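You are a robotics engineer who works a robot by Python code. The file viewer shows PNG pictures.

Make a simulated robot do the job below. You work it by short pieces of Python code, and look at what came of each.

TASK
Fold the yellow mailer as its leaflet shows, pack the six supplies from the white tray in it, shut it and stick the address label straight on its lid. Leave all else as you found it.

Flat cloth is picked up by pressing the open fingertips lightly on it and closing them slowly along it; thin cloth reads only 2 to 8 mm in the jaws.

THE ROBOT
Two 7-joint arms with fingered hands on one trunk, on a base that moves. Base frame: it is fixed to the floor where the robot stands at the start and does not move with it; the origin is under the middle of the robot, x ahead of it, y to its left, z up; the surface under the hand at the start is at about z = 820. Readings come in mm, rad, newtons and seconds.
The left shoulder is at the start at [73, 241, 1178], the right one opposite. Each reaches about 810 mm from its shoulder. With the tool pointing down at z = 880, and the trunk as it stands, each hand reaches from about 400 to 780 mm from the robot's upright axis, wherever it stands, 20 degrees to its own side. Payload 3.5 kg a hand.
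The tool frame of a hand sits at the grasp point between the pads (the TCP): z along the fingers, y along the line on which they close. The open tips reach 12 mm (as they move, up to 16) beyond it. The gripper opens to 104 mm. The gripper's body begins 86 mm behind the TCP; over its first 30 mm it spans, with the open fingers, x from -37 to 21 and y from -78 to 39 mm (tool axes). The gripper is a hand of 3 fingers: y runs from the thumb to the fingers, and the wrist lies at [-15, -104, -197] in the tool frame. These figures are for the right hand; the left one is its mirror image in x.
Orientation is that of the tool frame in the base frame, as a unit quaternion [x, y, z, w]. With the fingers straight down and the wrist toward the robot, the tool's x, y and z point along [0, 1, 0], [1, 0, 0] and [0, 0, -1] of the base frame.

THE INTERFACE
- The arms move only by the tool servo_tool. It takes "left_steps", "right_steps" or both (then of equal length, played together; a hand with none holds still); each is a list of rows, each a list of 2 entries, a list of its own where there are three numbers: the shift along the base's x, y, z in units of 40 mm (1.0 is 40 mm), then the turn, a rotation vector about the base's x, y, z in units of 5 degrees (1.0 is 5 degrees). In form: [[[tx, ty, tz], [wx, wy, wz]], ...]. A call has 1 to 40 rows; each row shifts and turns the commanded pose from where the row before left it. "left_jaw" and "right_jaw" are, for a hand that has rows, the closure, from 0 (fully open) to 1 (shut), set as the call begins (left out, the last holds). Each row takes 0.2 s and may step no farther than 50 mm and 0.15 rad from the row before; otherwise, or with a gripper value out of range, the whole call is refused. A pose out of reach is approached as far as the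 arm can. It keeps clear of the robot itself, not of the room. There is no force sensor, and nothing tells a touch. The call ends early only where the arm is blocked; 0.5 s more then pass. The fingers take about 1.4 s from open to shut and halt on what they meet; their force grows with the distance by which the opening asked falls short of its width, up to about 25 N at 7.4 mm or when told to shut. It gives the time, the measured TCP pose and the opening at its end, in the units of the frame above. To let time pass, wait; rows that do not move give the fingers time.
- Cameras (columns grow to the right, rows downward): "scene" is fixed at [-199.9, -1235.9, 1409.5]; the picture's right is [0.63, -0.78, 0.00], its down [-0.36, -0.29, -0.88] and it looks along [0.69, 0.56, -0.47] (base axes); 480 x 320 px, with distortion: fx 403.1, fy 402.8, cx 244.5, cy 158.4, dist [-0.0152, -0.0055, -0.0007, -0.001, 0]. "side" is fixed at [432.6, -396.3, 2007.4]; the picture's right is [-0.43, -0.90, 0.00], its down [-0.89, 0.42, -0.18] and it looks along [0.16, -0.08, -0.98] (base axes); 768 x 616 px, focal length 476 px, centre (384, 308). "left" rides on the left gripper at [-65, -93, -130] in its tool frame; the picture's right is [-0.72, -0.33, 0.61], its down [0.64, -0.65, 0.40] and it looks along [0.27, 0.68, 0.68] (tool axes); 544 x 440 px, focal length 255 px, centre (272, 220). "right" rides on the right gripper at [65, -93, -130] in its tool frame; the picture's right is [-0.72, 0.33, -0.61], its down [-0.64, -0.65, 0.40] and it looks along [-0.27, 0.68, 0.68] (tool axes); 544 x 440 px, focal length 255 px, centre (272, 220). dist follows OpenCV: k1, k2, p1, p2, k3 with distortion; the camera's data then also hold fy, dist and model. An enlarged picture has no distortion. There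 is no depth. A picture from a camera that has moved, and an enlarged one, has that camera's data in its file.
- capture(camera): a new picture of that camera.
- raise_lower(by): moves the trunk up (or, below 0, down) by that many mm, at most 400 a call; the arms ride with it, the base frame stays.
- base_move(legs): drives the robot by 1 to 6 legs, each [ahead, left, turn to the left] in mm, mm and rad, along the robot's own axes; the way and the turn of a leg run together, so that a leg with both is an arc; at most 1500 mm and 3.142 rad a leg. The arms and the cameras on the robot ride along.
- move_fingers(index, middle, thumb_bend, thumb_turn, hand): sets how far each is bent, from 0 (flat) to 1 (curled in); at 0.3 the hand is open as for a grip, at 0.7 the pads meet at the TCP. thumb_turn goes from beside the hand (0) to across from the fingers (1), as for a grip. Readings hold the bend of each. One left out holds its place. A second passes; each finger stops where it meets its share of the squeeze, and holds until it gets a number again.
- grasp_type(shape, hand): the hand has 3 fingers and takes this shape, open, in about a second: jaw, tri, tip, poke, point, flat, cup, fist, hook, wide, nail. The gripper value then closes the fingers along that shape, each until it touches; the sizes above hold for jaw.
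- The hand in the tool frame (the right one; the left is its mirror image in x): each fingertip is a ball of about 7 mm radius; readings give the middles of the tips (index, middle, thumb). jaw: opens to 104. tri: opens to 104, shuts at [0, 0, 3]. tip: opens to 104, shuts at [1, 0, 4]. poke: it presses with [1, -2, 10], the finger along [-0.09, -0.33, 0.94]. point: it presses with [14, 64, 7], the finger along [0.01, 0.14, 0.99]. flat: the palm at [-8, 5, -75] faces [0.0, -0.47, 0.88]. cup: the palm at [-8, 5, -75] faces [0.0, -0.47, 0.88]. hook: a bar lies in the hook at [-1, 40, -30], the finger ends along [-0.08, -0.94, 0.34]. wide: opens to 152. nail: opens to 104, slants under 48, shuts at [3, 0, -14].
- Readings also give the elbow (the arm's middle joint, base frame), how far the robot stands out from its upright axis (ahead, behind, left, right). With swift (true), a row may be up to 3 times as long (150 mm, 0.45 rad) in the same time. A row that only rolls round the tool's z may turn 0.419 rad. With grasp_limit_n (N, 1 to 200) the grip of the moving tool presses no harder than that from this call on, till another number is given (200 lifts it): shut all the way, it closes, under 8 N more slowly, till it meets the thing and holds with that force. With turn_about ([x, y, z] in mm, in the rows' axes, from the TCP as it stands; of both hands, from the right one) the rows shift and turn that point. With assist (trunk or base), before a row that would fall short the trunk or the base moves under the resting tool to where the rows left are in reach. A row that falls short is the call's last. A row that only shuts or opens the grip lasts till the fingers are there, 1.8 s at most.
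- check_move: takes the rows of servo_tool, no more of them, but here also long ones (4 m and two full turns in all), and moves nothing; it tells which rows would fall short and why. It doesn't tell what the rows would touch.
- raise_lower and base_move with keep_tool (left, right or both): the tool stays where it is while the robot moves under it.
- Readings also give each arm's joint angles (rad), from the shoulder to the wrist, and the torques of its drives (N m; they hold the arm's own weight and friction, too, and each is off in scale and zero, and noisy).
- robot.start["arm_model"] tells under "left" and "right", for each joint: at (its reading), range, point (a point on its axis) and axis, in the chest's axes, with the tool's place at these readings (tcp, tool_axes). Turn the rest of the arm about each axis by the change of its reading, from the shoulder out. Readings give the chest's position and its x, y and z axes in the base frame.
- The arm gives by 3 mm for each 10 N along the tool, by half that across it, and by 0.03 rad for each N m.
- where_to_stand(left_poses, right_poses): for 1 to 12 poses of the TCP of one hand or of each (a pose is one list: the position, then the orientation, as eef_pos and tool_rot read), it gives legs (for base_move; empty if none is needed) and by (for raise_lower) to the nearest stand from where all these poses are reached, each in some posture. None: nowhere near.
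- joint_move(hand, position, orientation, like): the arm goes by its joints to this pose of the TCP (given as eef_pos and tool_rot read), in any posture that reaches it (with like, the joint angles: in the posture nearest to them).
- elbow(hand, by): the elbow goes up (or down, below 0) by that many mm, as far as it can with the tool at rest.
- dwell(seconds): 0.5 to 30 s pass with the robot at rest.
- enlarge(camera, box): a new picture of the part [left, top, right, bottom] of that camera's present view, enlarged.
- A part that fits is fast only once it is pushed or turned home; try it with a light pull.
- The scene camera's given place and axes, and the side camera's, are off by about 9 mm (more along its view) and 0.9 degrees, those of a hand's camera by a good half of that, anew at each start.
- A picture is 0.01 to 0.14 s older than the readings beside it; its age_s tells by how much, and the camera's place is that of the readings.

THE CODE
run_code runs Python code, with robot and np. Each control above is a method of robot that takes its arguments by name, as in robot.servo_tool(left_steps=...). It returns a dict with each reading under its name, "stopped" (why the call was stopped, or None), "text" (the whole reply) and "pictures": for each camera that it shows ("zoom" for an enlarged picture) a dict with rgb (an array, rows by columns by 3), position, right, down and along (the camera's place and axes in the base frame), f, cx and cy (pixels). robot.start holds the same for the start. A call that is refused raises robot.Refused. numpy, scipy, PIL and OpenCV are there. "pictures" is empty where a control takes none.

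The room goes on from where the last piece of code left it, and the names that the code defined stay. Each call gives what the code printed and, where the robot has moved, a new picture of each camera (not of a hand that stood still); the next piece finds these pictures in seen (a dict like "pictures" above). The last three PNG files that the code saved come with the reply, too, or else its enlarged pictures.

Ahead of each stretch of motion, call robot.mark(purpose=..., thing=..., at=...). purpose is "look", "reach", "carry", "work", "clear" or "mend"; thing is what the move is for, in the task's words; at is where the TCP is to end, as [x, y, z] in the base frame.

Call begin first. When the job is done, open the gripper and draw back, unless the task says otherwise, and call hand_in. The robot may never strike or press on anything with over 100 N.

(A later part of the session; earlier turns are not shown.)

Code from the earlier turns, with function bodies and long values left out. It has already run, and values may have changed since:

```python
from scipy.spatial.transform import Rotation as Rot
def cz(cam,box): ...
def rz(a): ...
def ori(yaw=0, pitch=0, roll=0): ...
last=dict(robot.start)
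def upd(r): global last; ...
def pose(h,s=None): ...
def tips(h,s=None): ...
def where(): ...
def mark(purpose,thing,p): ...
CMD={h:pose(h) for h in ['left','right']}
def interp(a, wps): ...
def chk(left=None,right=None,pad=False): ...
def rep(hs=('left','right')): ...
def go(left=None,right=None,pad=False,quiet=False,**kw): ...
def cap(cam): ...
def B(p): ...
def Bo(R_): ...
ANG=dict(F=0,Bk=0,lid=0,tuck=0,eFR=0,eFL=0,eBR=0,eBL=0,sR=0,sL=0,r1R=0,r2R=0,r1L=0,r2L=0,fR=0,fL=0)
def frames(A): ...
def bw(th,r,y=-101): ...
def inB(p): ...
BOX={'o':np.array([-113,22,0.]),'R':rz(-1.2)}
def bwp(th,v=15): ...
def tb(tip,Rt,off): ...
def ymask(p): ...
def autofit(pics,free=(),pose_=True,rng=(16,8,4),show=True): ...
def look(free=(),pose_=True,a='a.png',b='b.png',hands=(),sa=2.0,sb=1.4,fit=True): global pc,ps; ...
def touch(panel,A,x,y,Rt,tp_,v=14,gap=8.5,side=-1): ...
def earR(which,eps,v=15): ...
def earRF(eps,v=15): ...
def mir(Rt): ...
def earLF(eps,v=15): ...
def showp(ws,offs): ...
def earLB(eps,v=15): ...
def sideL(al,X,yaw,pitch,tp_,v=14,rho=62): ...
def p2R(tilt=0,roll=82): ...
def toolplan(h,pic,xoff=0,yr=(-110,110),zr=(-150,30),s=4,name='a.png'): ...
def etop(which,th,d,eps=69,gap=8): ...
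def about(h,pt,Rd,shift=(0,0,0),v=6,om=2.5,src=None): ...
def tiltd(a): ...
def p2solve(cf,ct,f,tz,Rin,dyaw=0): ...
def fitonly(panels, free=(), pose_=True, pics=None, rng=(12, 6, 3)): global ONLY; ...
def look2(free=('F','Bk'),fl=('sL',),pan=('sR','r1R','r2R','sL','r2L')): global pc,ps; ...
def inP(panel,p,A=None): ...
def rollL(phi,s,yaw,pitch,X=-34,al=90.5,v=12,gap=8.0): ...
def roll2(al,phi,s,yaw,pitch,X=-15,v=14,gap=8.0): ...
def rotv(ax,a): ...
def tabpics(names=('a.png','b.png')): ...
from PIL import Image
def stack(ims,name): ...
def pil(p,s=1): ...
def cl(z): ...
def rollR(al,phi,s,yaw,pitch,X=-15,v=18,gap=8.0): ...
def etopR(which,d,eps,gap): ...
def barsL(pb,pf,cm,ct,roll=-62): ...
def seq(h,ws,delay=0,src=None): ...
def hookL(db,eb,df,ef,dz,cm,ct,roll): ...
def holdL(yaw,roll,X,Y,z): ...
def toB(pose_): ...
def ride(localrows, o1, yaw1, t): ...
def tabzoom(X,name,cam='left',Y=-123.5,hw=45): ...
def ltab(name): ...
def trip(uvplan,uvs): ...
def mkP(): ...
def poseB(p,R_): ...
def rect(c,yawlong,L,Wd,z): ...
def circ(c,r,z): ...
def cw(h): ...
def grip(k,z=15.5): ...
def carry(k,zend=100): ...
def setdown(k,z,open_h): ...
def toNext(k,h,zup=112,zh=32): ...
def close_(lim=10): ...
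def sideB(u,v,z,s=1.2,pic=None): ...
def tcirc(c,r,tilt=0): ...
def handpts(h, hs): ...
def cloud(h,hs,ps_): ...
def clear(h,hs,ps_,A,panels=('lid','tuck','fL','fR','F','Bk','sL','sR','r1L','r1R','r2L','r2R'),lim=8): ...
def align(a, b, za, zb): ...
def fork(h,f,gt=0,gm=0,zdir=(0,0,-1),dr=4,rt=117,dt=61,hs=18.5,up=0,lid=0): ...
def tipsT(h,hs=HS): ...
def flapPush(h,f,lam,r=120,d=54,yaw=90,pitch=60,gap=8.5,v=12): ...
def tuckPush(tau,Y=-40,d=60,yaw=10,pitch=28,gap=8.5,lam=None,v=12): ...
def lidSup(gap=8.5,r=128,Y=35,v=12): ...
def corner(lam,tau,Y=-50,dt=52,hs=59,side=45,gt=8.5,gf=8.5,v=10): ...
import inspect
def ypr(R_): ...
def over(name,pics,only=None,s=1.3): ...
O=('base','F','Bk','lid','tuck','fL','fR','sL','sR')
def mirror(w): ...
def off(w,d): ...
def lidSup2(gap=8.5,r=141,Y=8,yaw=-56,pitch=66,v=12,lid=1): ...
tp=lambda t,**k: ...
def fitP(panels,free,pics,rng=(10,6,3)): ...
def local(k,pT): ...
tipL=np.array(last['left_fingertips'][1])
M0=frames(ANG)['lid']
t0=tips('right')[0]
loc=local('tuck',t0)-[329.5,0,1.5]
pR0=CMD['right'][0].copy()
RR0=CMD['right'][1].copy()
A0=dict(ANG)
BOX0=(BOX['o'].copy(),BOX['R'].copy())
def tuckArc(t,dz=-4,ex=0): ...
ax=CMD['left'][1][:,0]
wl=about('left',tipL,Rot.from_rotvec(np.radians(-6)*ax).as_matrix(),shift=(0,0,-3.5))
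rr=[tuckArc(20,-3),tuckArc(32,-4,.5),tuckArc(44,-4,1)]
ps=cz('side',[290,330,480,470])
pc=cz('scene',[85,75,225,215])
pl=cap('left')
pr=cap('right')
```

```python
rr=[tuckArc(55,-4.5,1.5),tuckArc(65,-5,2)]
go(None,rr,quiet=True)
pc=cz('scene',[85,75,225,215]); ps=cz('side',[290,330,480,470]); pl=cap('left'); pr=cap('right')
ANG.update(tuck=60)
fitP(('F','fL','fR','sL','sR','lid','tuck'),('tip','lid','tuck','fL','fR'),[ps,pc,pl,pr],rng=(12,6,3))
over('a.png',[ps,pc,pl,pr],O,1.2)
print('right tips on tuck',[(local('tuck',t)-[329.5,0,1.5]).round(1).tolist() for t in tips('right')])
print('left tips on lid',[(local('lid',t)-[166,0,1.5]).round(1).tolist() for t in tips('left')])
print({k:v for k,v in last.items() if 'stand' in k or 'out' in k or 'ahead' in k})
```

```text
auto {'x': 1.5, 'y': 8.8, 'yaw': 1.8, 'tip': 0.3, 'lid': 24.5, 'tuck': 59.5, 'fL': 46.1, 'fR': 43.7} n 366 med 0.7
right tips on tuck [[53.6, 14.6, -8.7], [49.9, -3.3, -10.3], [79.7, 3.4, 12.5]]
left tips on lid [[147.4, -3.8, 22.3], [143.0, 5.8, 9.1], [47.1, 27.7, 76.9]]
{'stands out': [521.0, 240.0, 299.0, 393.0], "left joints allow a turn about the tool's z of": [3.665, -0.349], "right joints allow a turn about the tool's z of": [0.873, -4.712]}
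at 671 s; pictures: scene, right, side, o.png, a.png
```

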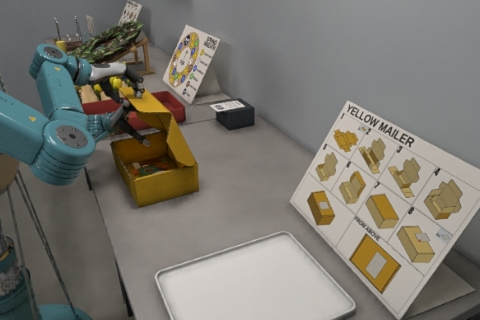

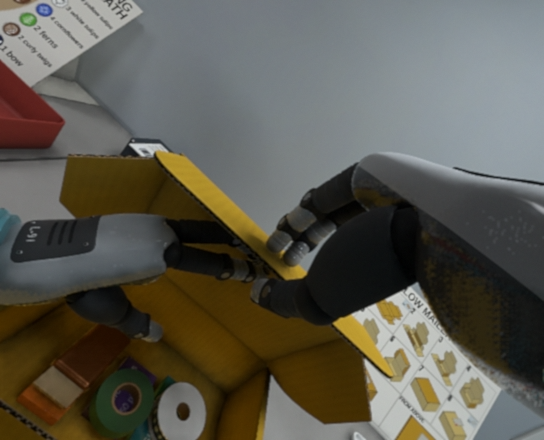

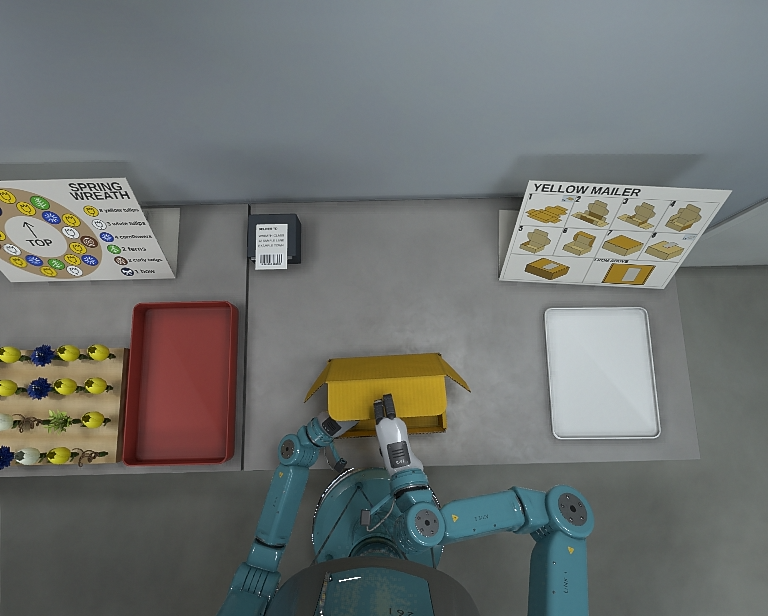

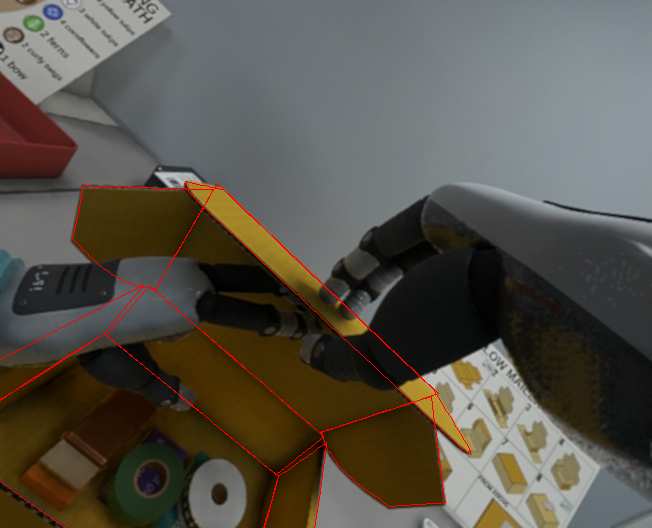

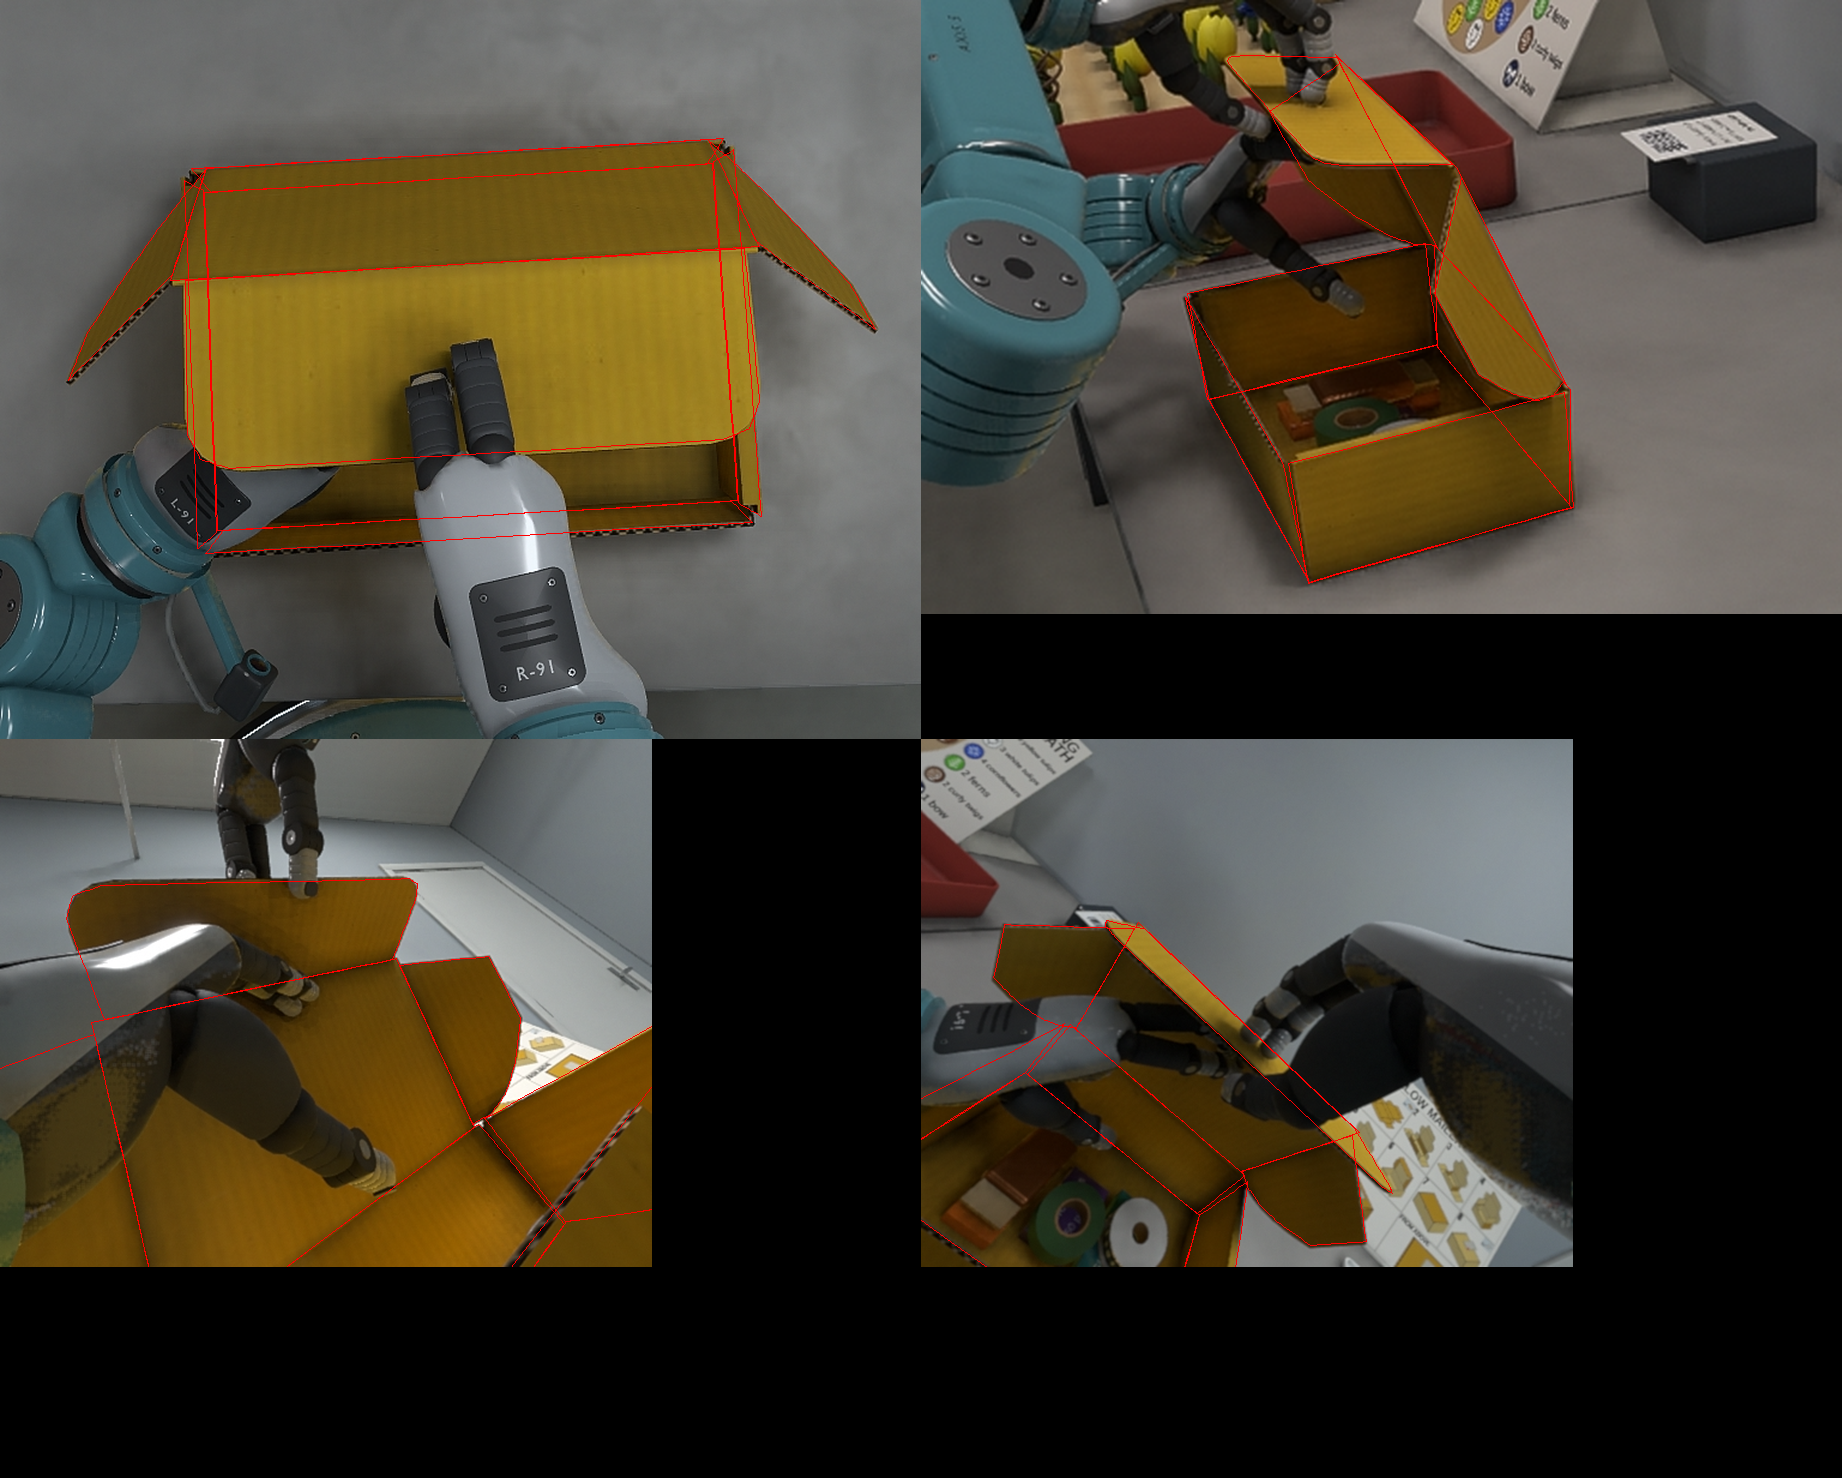

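```python
BOX['R']=rz(1.8); BOX['o']=np.array([1.3,8.8,0]); ANG['tip']=0
A1=dict(ANG); A2=dict(ANG,lid=11,tuck=32,fL=47,fR=46); A3=dict(ANG,lid=17,tuck=40,fL=52,fR=52)
fp=lambda h,f,lam,**k: flapPush(h,f,lam,**dict(dict(yaw=80,pitch=60),**k))
print(inB(CMD['left'][0]),ypr(CMD['left'][1]),inB(CMD['right'][0]))
for f,l in ((30,11),(47,11),(97,11),(97,55)):
    w3=fp('left',f,l); print(f,l,inB(w3[0]).round(),'wrist',inB(w3[0]+w3[1]@[15,-104,-197]).round(),clear('left',18.5,w3[:2],dict(ANG,fL=f,lid=l,tuck=32),lim=25),clear('left',18.5,w3[:2],dict(ANG,fL=f,lid=l,tuck=32),panels=('sL','r1L'),lim=25))
pL,RL=CMD['left'][:2]; pR,RR=CMD['right'][:2]
rO=[(pR+[0,0,40],RR,10),(pR+[-12,-10,75],RR,20),(B([-30,-150,290]),Bo(ori(55,45)),38),(B([5,-215,230]),Bo(ori(80,60)),35),fp('right',25,12)[:2]+(25,)]
lO=[(pL+[-30,25,12],RL,15),(B([-55,130,190]),Bo(ori(-66,64)),32),(B([-20,215,200]),Bo(ori(-80,60)),32),fp('left',25,12)[:2]+(25,)]
sl=seq('left',lO,delay=4)
chk(sl,seq('right',rO),pad=True)
for h,a in (('left',lO),('right',rO)):
    for w in interp(CMD[h],a):
        print(h,inB(w[0]).round(),[clear(h,hs,w,A,lim=12) for A,hs in ((A2,18.5),(A3,59 if h=='left' else 18.5))])
def arcs(h): return [fp(h,f,12,v=9) for f in (47,65,82,97)]+[fp(h,97,l,v=10) for l in (24,36,46,56)]
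chk(lO+arcs('left'),None); chk(None,rO+arcs('right'))
```

```text
[ 10.8   15.12 158.41] ('z', array([ 0.58, -0.77, -0.28]), 'y', array([ 0.17, -0.22,  0.96])) [-33.14   6.94 248.6 ]
30 11 [ 60. 187. 187.] wrist [ 36. 409. 195.] ['fL/idx0.0 0'] []
47 11 [ 44. 180. 185.] wrist [ 20. 402. 194.] ['fL/idx0.0 0'] []
97 11 [ 18. 134. 182.] wrist [ -6. 356. 191.] ['fL/idx1.0 -1'] []
97 55 [-41. 135. 104.] wrist [-65. 357. 112.] ['lid/mid2.0 20', 'fL/idx1.0 -2', 'sL/thm0.0 2', 'r1L/thm0.0 4', 'r2L/thm0.0 9'] ['sL/thm0.0 2', 'r1L/thm0.0 4']
21 rows: right hand would fall short: row 20, 21 (row 20: the arm is stretched; short by 4.0 mm and 0.0 rad; the last pose is in reach with the trunk moved by -100.0 mm; with assist the robot looks for a place from which the rows are in reach)
left fingertips at the last pose, as now bent (base frame): [[548.0, -278.0, 1056.0], [565.0, -283.0, 1055.0], [567.0, -220.0, 955.0]]
right fingertips at the last pose, as now bent (base frame): [[417.0, -584.0, 1020.0], [431.0, -593.0, 1020.0], [411.0, -603.0, 988.0]]
left [  1.  24. 162.] [[], []]
left [ -9.  32. 166.] [[], []]
left [-18.  41. 170.] [[], []]
left [-28.  63. 175.] [[], []]
left [-37.  86. 180.] [[], []]
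left [-46. 108. 185.] [[], []]
left [-55. 130. 190.] [[], []]
left [-43. 158. 193.] [[], []]
left [-32. 187. 197.] [[], []]
left [-20. 215. 200.] [[], []]
left [  1. 208. 197.] [[], []]
left [ 21. 202. 194.] [['fL/idx0.0 11'], []]
left [ 42. 195. 190.] [['fL/idx0.0 10'], []]
left [ 63. 188. 187.] [[], []]
right [-33.   7. 259.] [[], ['tuck/mid1.3 -7']]
right [-33.   7. 269.] [[], ['tuck/mid1.0 -7']]
right [-33.   7. 279.] [[], ['tuck/mid0.5 -3']]
right [-33.   7. 289.] [[], ['tuck/mid0.0 2']]
right [-39.   2. 306.] [[], []]
right [-45.  -3. 324.] [[], []]
right [-43. -24. 319.] [[], []]
right [-41. -45. 314.] [[], []]
right [-39. -66. 309.] [[], []]
right [-37. -87. 304.] [[], []]
right [ -34. -108.  300.] [[], []]
right [ -32. -129.  295.] [[], []]
right [ -30. -150.  290.] [[], []]
right [ -21. -166.  275.] [[], []]
right [ -12. -183.  260.] [[], []]
right [  -4. -199.  245.] [[], []]
right [   5. -215.  230.] [[], []]
right [  19. -208.  219.] [[], []]
right [  34. -202.  209.] [[], []]
right [  48. -195.  198.] [[], []]
right [  63. -188.  187.] [[], []]
37 rows: every row is in reach
44 rows: right hand would fall short: row 19 (row 19: the arm is stretched; short by 19.0 mm and 0.0 rad; another posture of the arm reaches the last pose; with assist the robot looks for a place from which the rows are in reach)
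right fingertips at the last pose, as now bent (base frame): [[341.0, -493.0, 933.0], [355.0, -502.0, 933.0], [336.0, -513.0, 902.0]]
at 674 s; pictures: scene, side
```

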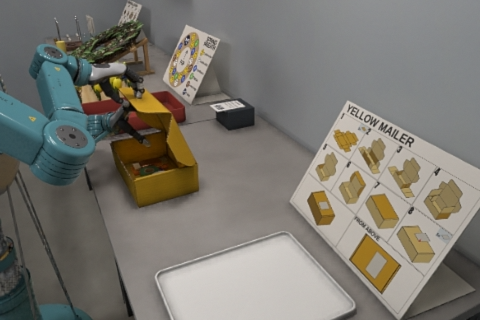

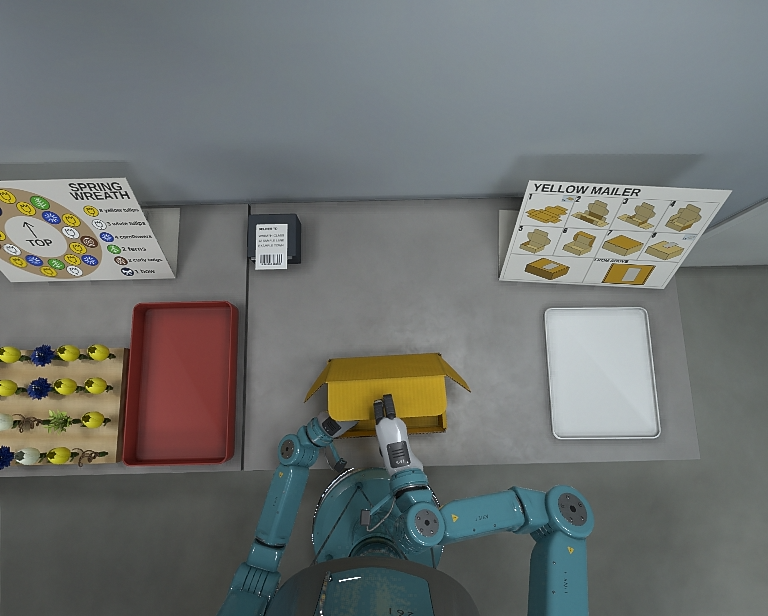

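```python
rO=[(pR+[3,0,18],RR,10),(pR+[14,0,40],RR,13),(pR+[12,0,66],RR,14),(pR+[-12,-25,84],RR,25),(B([-25,-150,320]),Bo(ori(55,45)),38),(B([0,-215,305]),Bo(ori(78,60)),35)]
lO=[(pL+[-30,25,12],RL,15),(B([-55,130,190]),Bo(ori(-66,64)),32),(B([-20,215,200]),Bo(ori(-80,60)),32)]
sl=seq('left',lO,delay=5); sr=seq('right',rO)
if chk(sl,sr,pad=True):
    mark('clear','lid tuck',rO[-1][0])
    go(sl,sr,pad=True,left_jaw=0.762,quiet=True)
    mark('reach','lid side flaps',fp('right',47,12)[0])
    r=upd(robot.raise_lower(by=-100,keep_tool='left')); print(r.get('stopped'))
    for h in ('left','right'): CMD[h]=pose(h)
    where(); rep()
    pc=cz('scene',[85,75,225,215]); ps=cz('side',[290,330,480,470]); pl=cap('left'); pr=cap('right')
    ANG.update(lid=11,tuck=32)
    fitonly(('F','fL','fR','sL','sR','lid','tuck'),('lid','tuck','fL','fR'),pics=[ps,pc,pl,pr],rng=(20,10,5,3))
    over('a.png',[ps,pc,pl,pr],O,1.2)
```

```text
19 rows: every row is in reach
None
base [-477.09   46.5 ] hd -4.0 chest [-420.79   42.86  358.  ]
left tcp [-23.5  222.47 198.3 ] err [0. 0. 0.] rot [0. 0. 0.] w 23.7 elbow [-319.58  529.62  192.  ] 
   tips [[-26.1, 208.0, 212.5], [-10.7, 212.7, 212.8], [-25.1, 229.3, 178.6]] q [0.264, 0.998, -0.176, 1.847, -0.489, 0.962, 1.62]
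right tcp [  10.15 -206.42  204.1 ] err [0. 0. 0.] rot [0. 0. 0.] w 21.6 elbow [-289.45 -455.74  262.5 ] 
   tips [[6.5, -193.7, 218.1], [22.7, -196.7, 216.4], [9.1, -213.1, 186.3]] q [1.091, 1.052, -1.114, 1.37, -0.08, 1.22, 1.358]
auto {'x': 2.1, 'y': 10.0, 'yaw': 2.1, 'lid': 12.7, 'tuck': 33.7, 'fL': 48.4, 'fR': 44.9} n 521 med 0.93
at 684 s; pictures: scene, right, left, side, o.png, a.png
```

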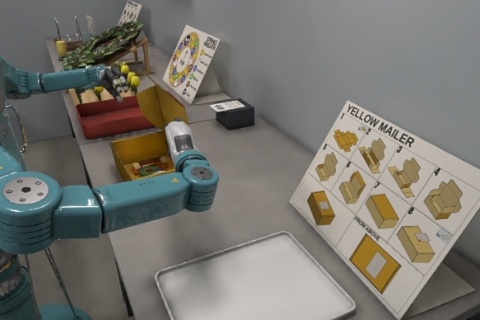

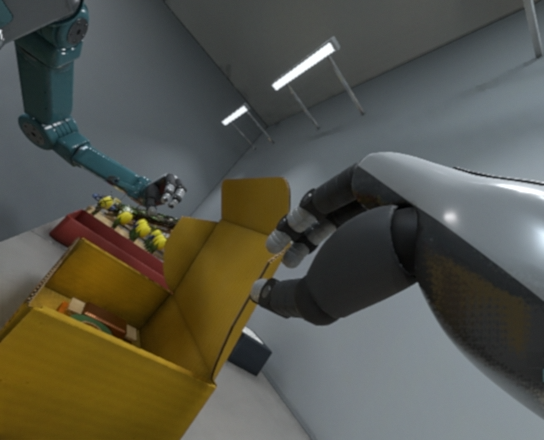

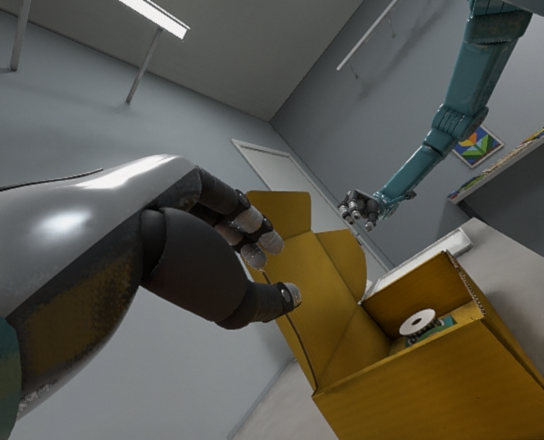

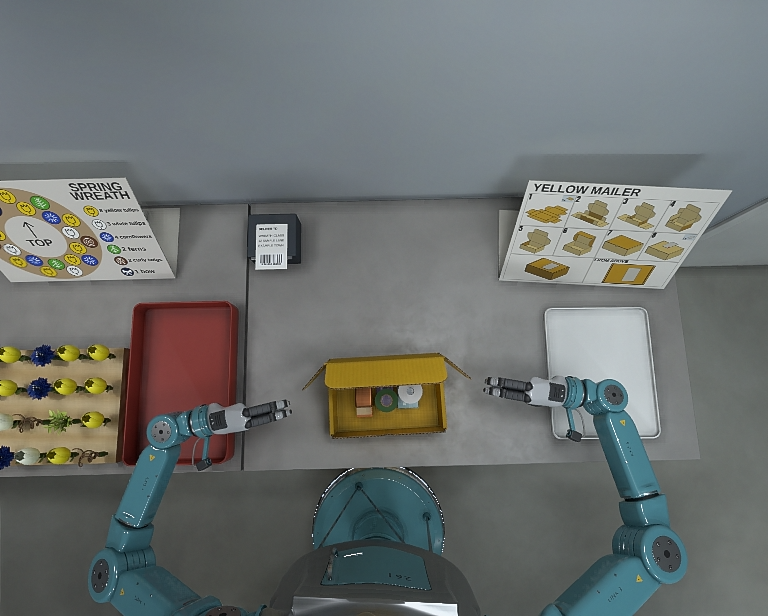

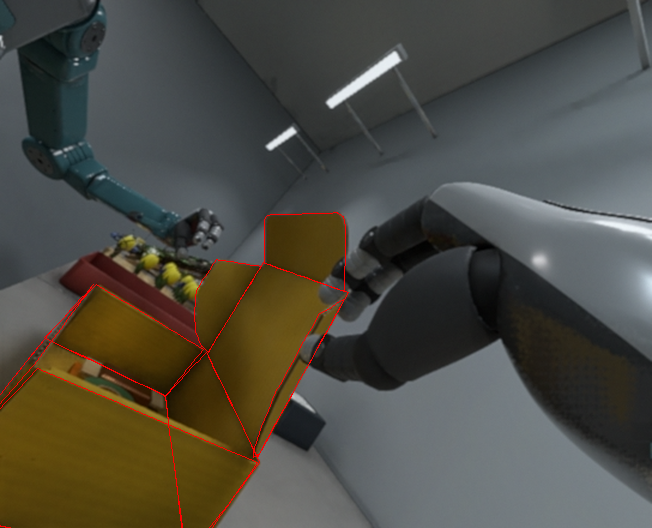

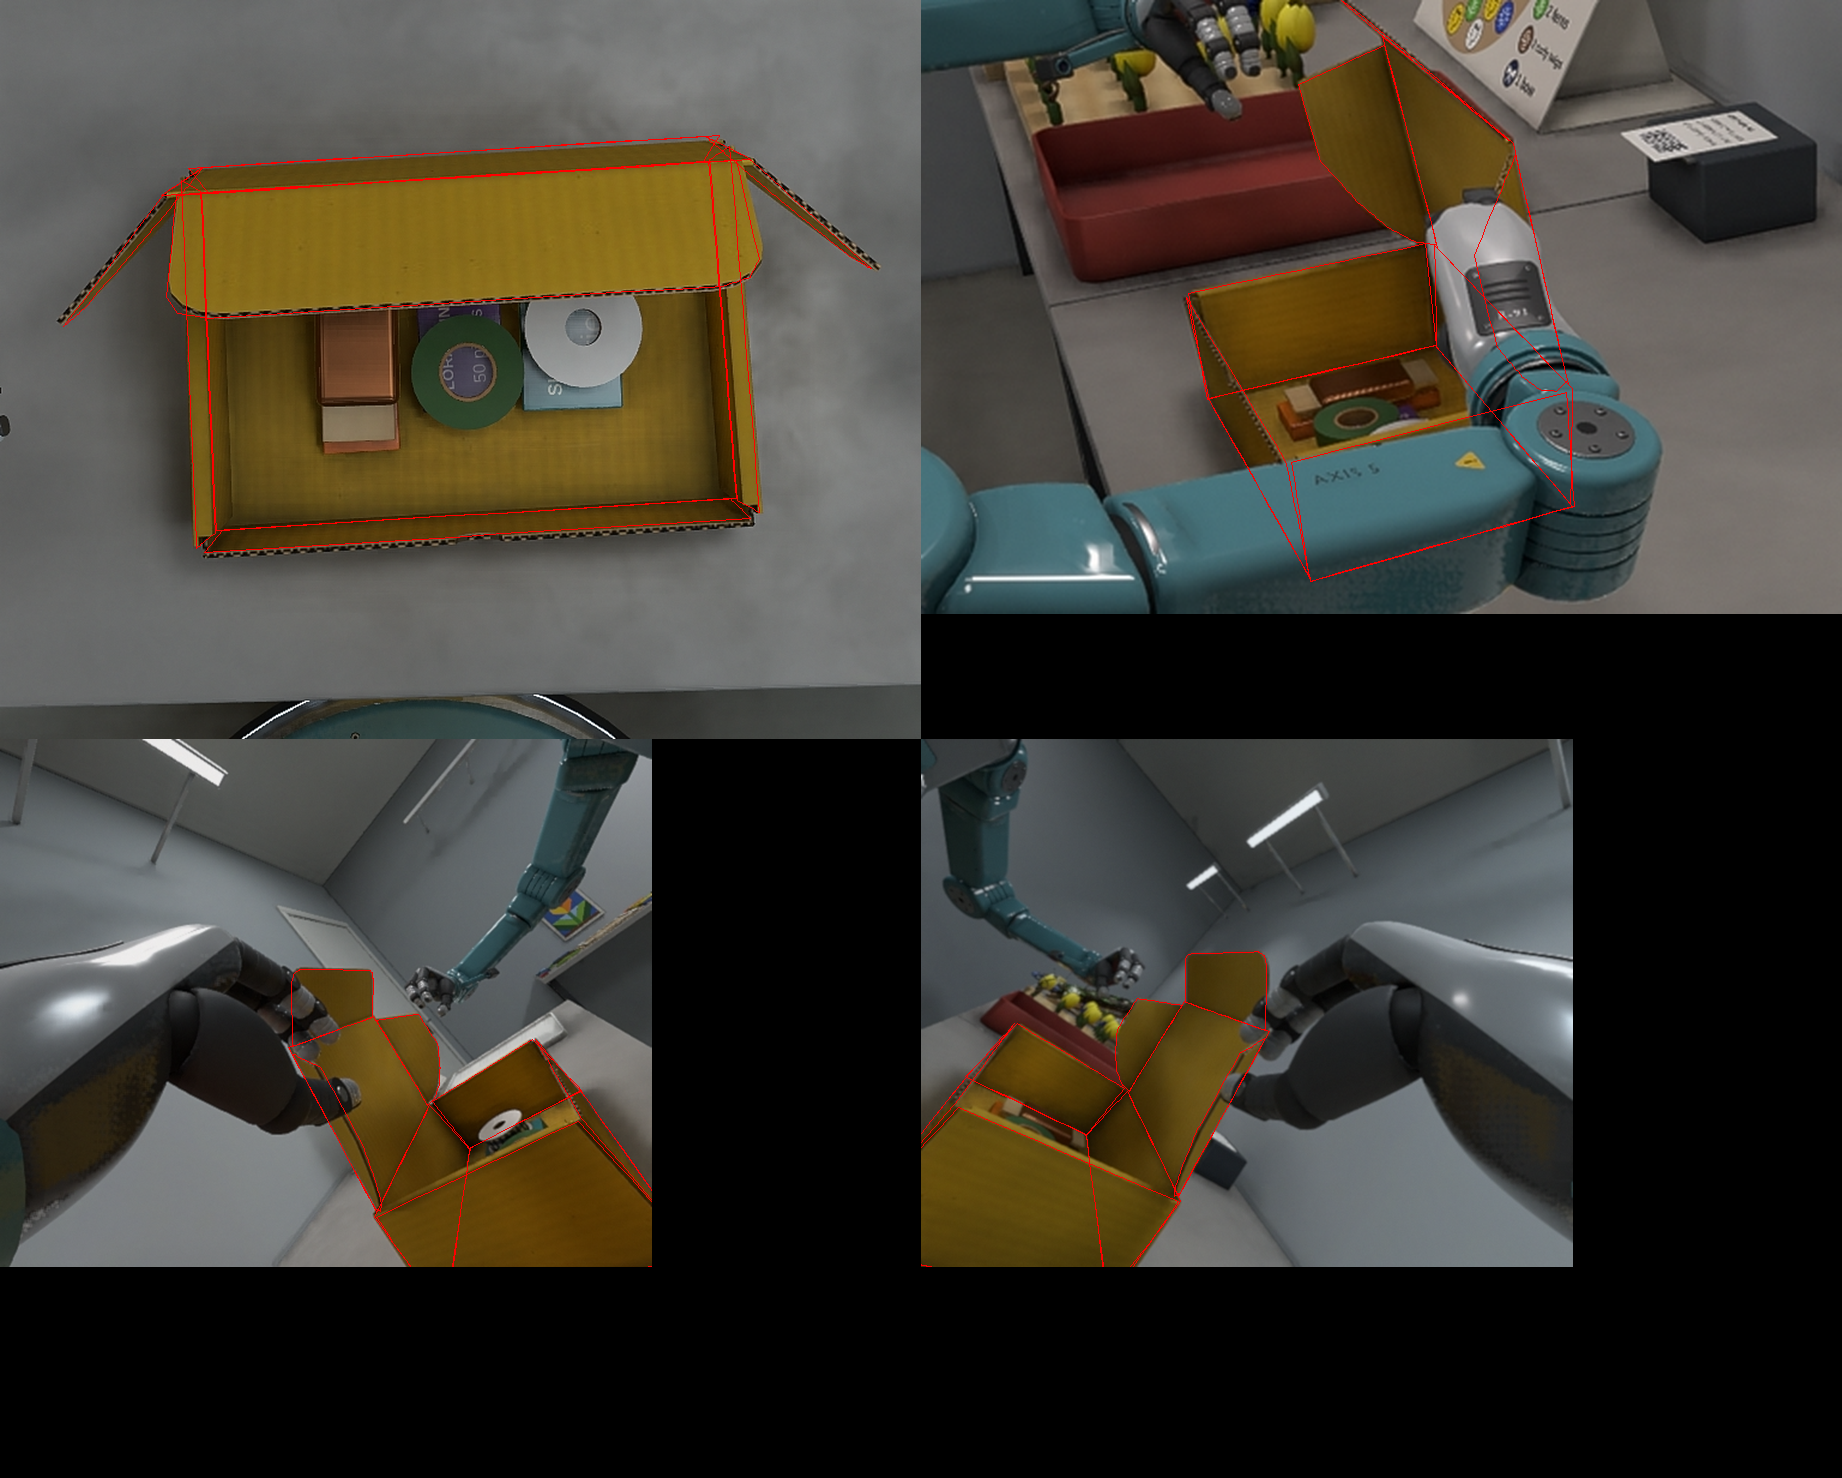

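```python
BOX['o']=np.array([1.5,9.8,0]); BOX['R']=rz(2.05)
def fpi(h,f,lam,d=53,r=118,gap=8.5,v=10,yaw=80,pitch=48):
    s=1 if h=='left' else -1; k='fL' if s>0 else 'fR'; R_=Bo(ori(-s*yaw,pitch))
    q=B((frames(dict(ANG,lid=lam,**{k:f}))[k]@[166+r,s*(120+d),1.5-gap,1])[:3])
    return (q-R_@np.array(last[h+'_fingertips'][0]),R_,v)
L0=12.5
def pushp(h):
    s=1 if h=='left' else -1
    a=fpi(h,44,L0,d=60,gap=22,v=25)
    return [(a[0]+BOX['R']@[-22,s*14,4],a[1],30),a,fpi(h,44,L0,d=60,gap=9,v=8)]+[fpi(h,f,L0,d=60-7*(f-46)/52,v=9) for f in (60,74,86,98)]
PL,PR=pushp('left'),pushp('right')
AL,AR=[[fpi(h,98,l,v=9) for l in (22,34,46,58)] for h in ('left','right')]
chk(PL+AL,PR+AR)
for h,a in (('left',PL[:3]),('right',PR[:3])):
    for w in interp(CMD[h],a): print(h,inB(w[0]).round(),clear(h,18.5,w,ANG,lim=14))
w=AL[-1]; print(inB(w[0]+w[1]@[15,-104,-197]),clear('left',18.5,w[:2],dict(ANG,lid=58,fL=98),lim=20))
print(clear('left',18.5,PL[-1][:2],dict(ANG,fL=98),lim=20))
```

```text
29 rows: every row is in reach
left [  6. 211. 194.] []
left [ 29. 209. 190.] []
left [ 40. 202. 188.] []
left [ 51. 195. 186.] []
left [ 47. 191. 185.] ['fL/idx1.0 11']
left [ 42. 186. 184.] ['fL/idx1.0 4']
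right [  15. -212.  197.] []
right [  30. -208.  189.] ['fR/idx0.7 11']
right [  41. -201.  187.] ['fR/idx0.8 11']
right [  52. -194.  185.] ['fR/idx1.0 13']
right [  47. -189.  185.] ['fR/idx1.0 7']
right [  43. -185.  184.] ['fR/idx1.0 0']
[-56.3  353.33 153.99] ['lid/mid2.0 8', 'fL/idx1.0 -5', 'sL/thm0.0 9', 'r1L/thm0.0 11', 'r2L/thm0.0 16']
['fL/idx1.0 -3']
at 684 s; pictures: scene, side
```

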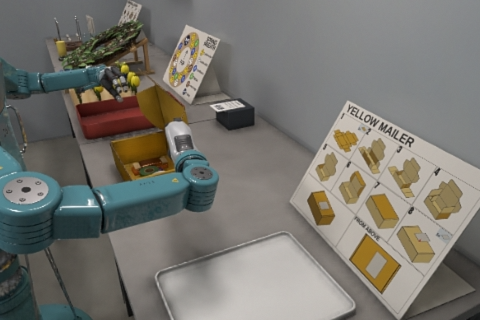

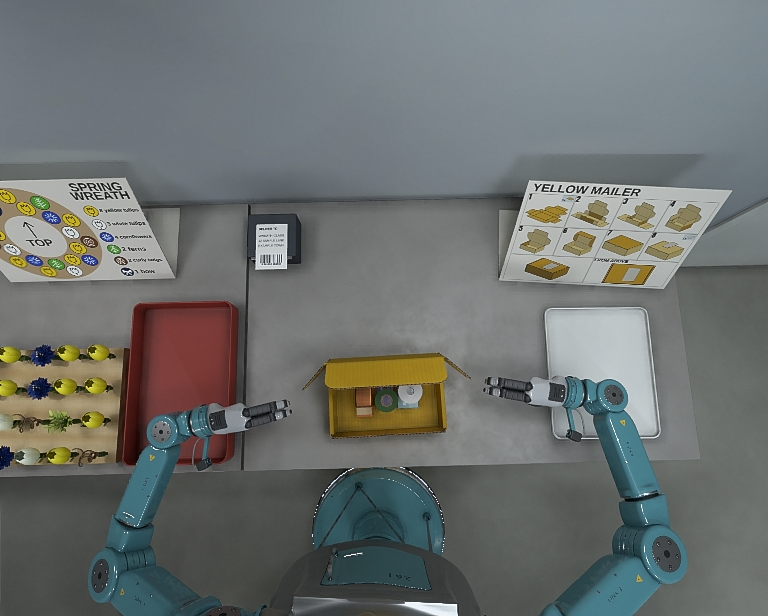

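```python
TI={'left':np.array([-6,32.,4]),'right':np.array([6,32.,4])}
def fpi(h,f,lam,d=53,r=116,gap=8.5,v=10,yaw=80,pitch=58):
    s=1 if h=='left' else -1; k='fL' if s>0 else 'fR'; R_=Bo(ori(-s*yaw,pitch))
    q=B((frames(dict(ANG,lid=lam,**{k:f}))[k]@[166+r,s*(120+d),1.5-gap,1])[:3])
    return (q-R_@TI[h],R_,v)
PL,PR=pushp('left'),pushp('right')
AL,AR=[[fpi(h,98,l,v=9) for l in (22,34,46,58)] for h in ('left','right')]
ok=chk(PL+AL,PR+AR)
for h,a in (('left',PL[:3]),('right',PR[:3])):
    for w in interp(CMD[h],a): print(h,inB(w[0]).round(),clear(h,32,w,ANG,lim=14))
w=AL[-1]; print(inB(w[0]+w[1]@[15,-104,-197]),clear('left',32,w[:2],dict(ANG,lid=58,fL=98),lim=20))
print(clear('left',32,PL[-1][:2],dict(ANG,fL=98),lim=20))
if ok:
    go(PL[:2],PR[:2],left_jaw=0.5,right_jaw=cw(32),quiet=True)
    for h in TI: TI[h]=np.array(last[h+'_fingertips'][0]); print(last[h+'_fingertips'])
    PL,PR=pushp('left'),pushp('right')
    mark('work','lid side flaps',PL[-1][0])
    go(PL[2:],PR[2:])
    pc=cz('scene',[85,75,225,215]); ps=cz('side',[290,330,480,470]); pl=cap('left'); pr=cap('right')
    ANG.update(fL=97,fR=97)
    fitonly(('F','fL','fR','sL','sR','lid','tuck'),('lid','tuck','fL','fR'),pics=[ps,pc,pl,pr],rng=(10,5,3))
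    over('a.png',[ps,pc,pl,pr],O,1.2)
    for h,k in (('left','fL'),('right','fR')): print(h,[(local(k,t)-[166,0,1.5]).round(1).tolist() for t in tips(h)])
```

```text
26 rows: every row is in reach
left [  6. 213. 186.] []
left [ 29. 214. 174.] []
left [ 40. 207. 172.] []
left [ 51. 200. 170.] []
left [ 47. 195. 169.] ['fL/idx0.0 12']
left [ 42. 190. 168.] ['fL/idx0.0 5']
right [  15. -215.  189.] []
right [  29. -214.  174.] ['fR/idx0.0 13']
right [  40. -207.  172.] ['fR/idx0.0 12']
right [  51. -200.  170.] []
right [  47. -195.  169.] ['fR/idx0.0 8']
right [  42. -190.  168.] ['fR/idx0.0 2']
[-55.98 363.53 100.49] ['lid/mid1.7 18', 'fL/idx1.0 -1', 'sL/thm0.0 17', 'r1L/mid0.0 16', 'r2L/mid0.0 18']
['fL/idx0.0 -0']
[[-5.7, 32.7, 4.6], [10.8, 33.8, 3.7], [-0.6, -33.8, 1.8]]
[[6.2, 30.2, 3.5], [-11.3, 31.5, 4.4], [-0.4, -32.5, 3.4]]
left tcp [ 18.12 154.96 166.7 ] err [-1.66  1.48  1.23] rot [-0.18  0.13 -0.2 ] w 50.9 elbow [-271.06  486.7   164.3 ] 
   tips [[16.5, 134.9, 191.8], [33.1, 136.7, 193.4], [14.1, 170.8, 137.0]] q [0.522, 0.824, -0.454, 1.728, -0.665, 0.864, 1.66]
right tcp [  29.48 -130.09  166.7 ] err [-1.33 -0.05 -0.3 ] rot [ 0.13 -0.21  0.09] w 48.3 elbow [-250.39 -422.84  238.4 ] 
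   tips [[25.8, -110.5, 190.5], [43.4, -111.5, 191.2], [28.0, -144.3, 137.3]] q [1.098, 0.866, -1.152, 1.34, -0.18, 1.105, 1.337]
auto {'x': 0.6, 'y': 9.6, 'yaw': 2.0, 'lid': 13.0, 'tuck': 34.6, 'fL': 91.0, 'fR': 91.9} n 452 med 0.89
left [[117.7, 173.5, -5.6], [116.9, 156.8, -6.5], [63.7, 182.0, -41.7]]
right [[116.3, -173.1, -2.6], [114.4, -155.6, -3.6], [63.5, -178.8, -36.6]]
at 688 s; pictures: scene, right, left, side, o.png, a.png
```

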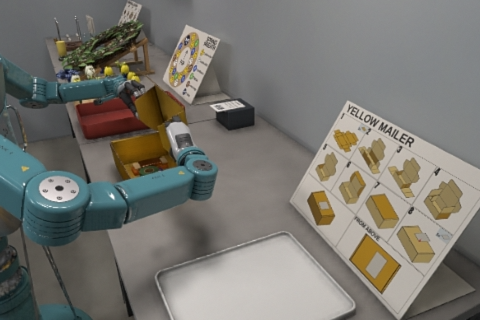

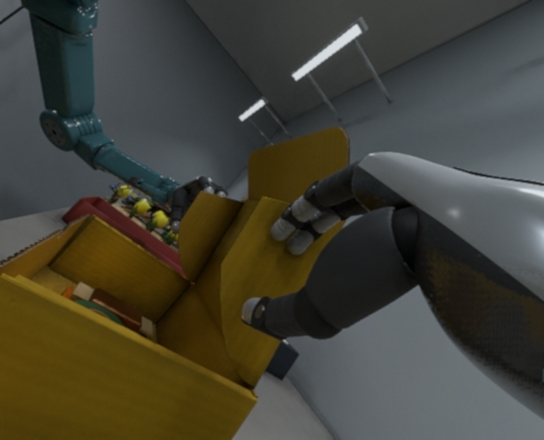

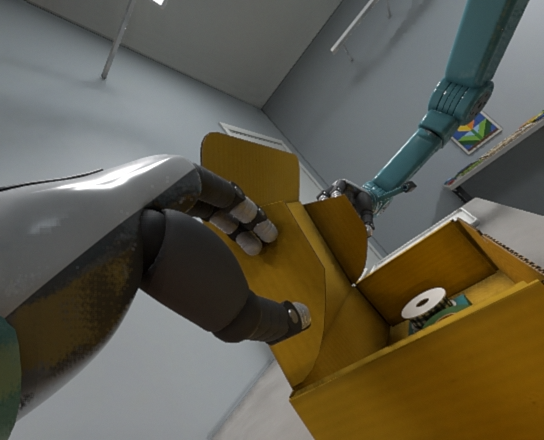

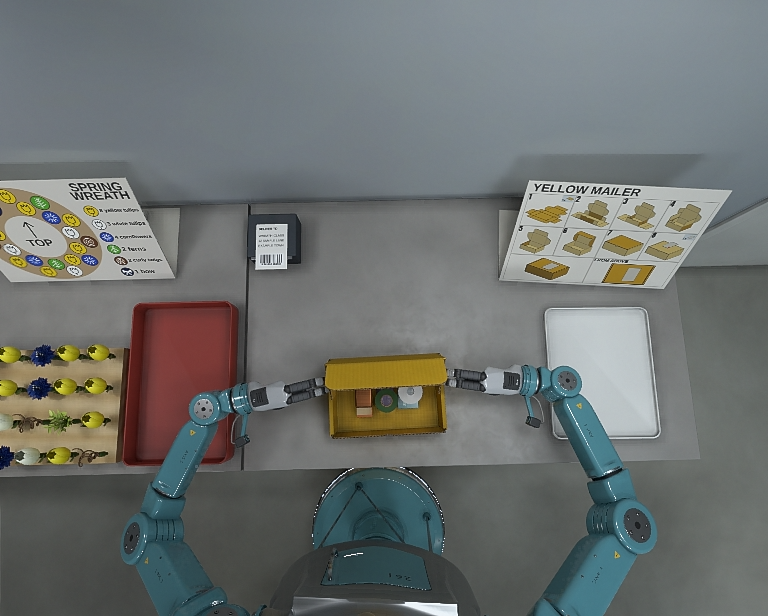

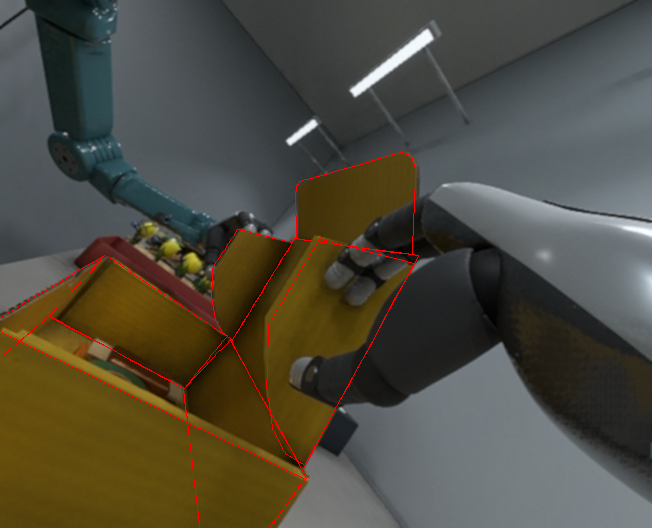

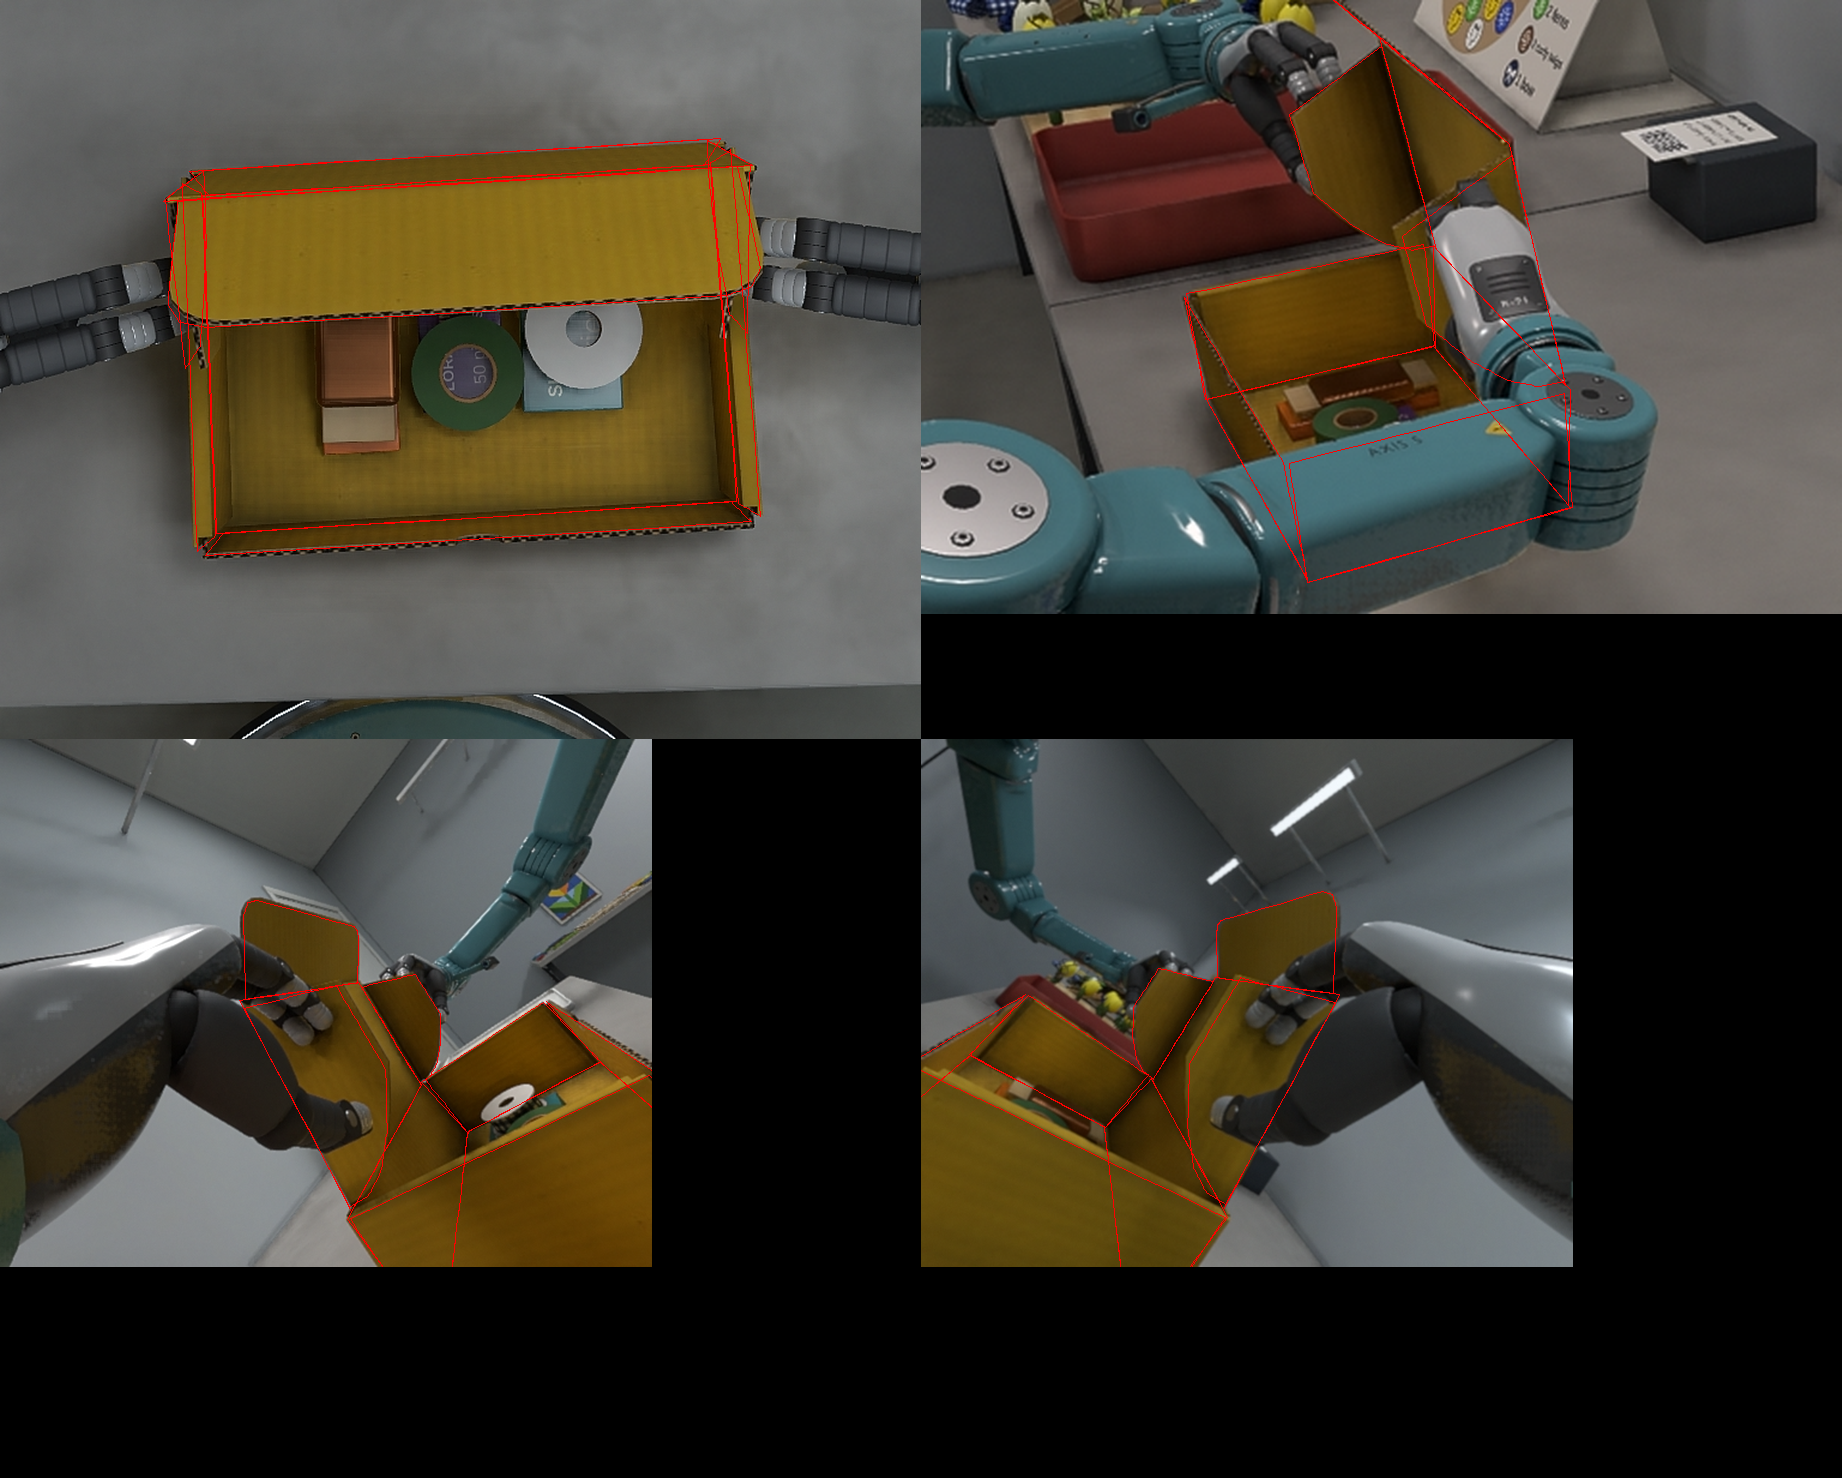

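```python
BOX['o']=np.array([1.0,9.6,0]); BOX['R']=rz(2.05)
AL,AR=[[fpi(h,98.5,l,v=9) for l in (22,34,46,58)] for h in ('left','right')]
mark('work','lid',AL[-1][0])
go(AL[:2],AR[:2])
pc=cz('scene',[85,75,225,215]); ps=cz('side',[290,330,480,470]); pl=cap('left'); pr=cap('right')
ANG.update(fL=97,fR=97,lid=33)
fitonly(('F','sL','sR','lid','tuck'),('lid','tuck'),pics=[ps,pc,pl,pr],rng=(16,8,4))
over('a.png',[ps,pc,pl,pr],O,1.2)
for h,k in (('left','fL'),('right','fR')): print(h,[(local(k,t)-[166,0,1.5]).round(1).tolist() for t in tips(h)])
```

```text
left tcp [-17.27 152.76 132.8 ] err [-1.98  1.18  0.15] rot [ 0.42  0.28 -0.05] w 52.0 elbow [-298.38  495.    154.  ] 
   tips [[-19.2, 131.3, 158.1], [-2.2, 134.2, 159.3], [-21.4, 168.9, 103.3]] q [0.358, 0.838, -0.412, 1.81, -0.663, 0.84, 1.574]
right tcp [  -4.55 -131.89  135.2 ] err [-0.26 -0.88  1.01] rot [ 0.13 -0.26 -0.06] w 49.4 elbow [-278.11 -432.42  228.9 ] 
   tips [[-7.6, -110.3, 160.2], [9.4, -113.3, 159.7], [-6.0, -146.1, 105.8]] q [0.979, 0.929, -1.143, 1.442, -0.161, 1.077, 1.241]
auto {'x': 1.3, 'y': 9.8, 'yaw': 1.8, 'lid': 33.9, 'tuck': 29.7} n 278 med 0.83
left [[117.8, 176.1, -9.0], [110.4, 160.5, -9.5], [70.5, 199.0, -49.7]]
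right [[117.6, -171.9, -6.1], [108.9, -157.2, -7.9], [70.0, -193.6, -44.9]]
at 690 s; pictures: scene, right, left, side, o.png, a.png
```

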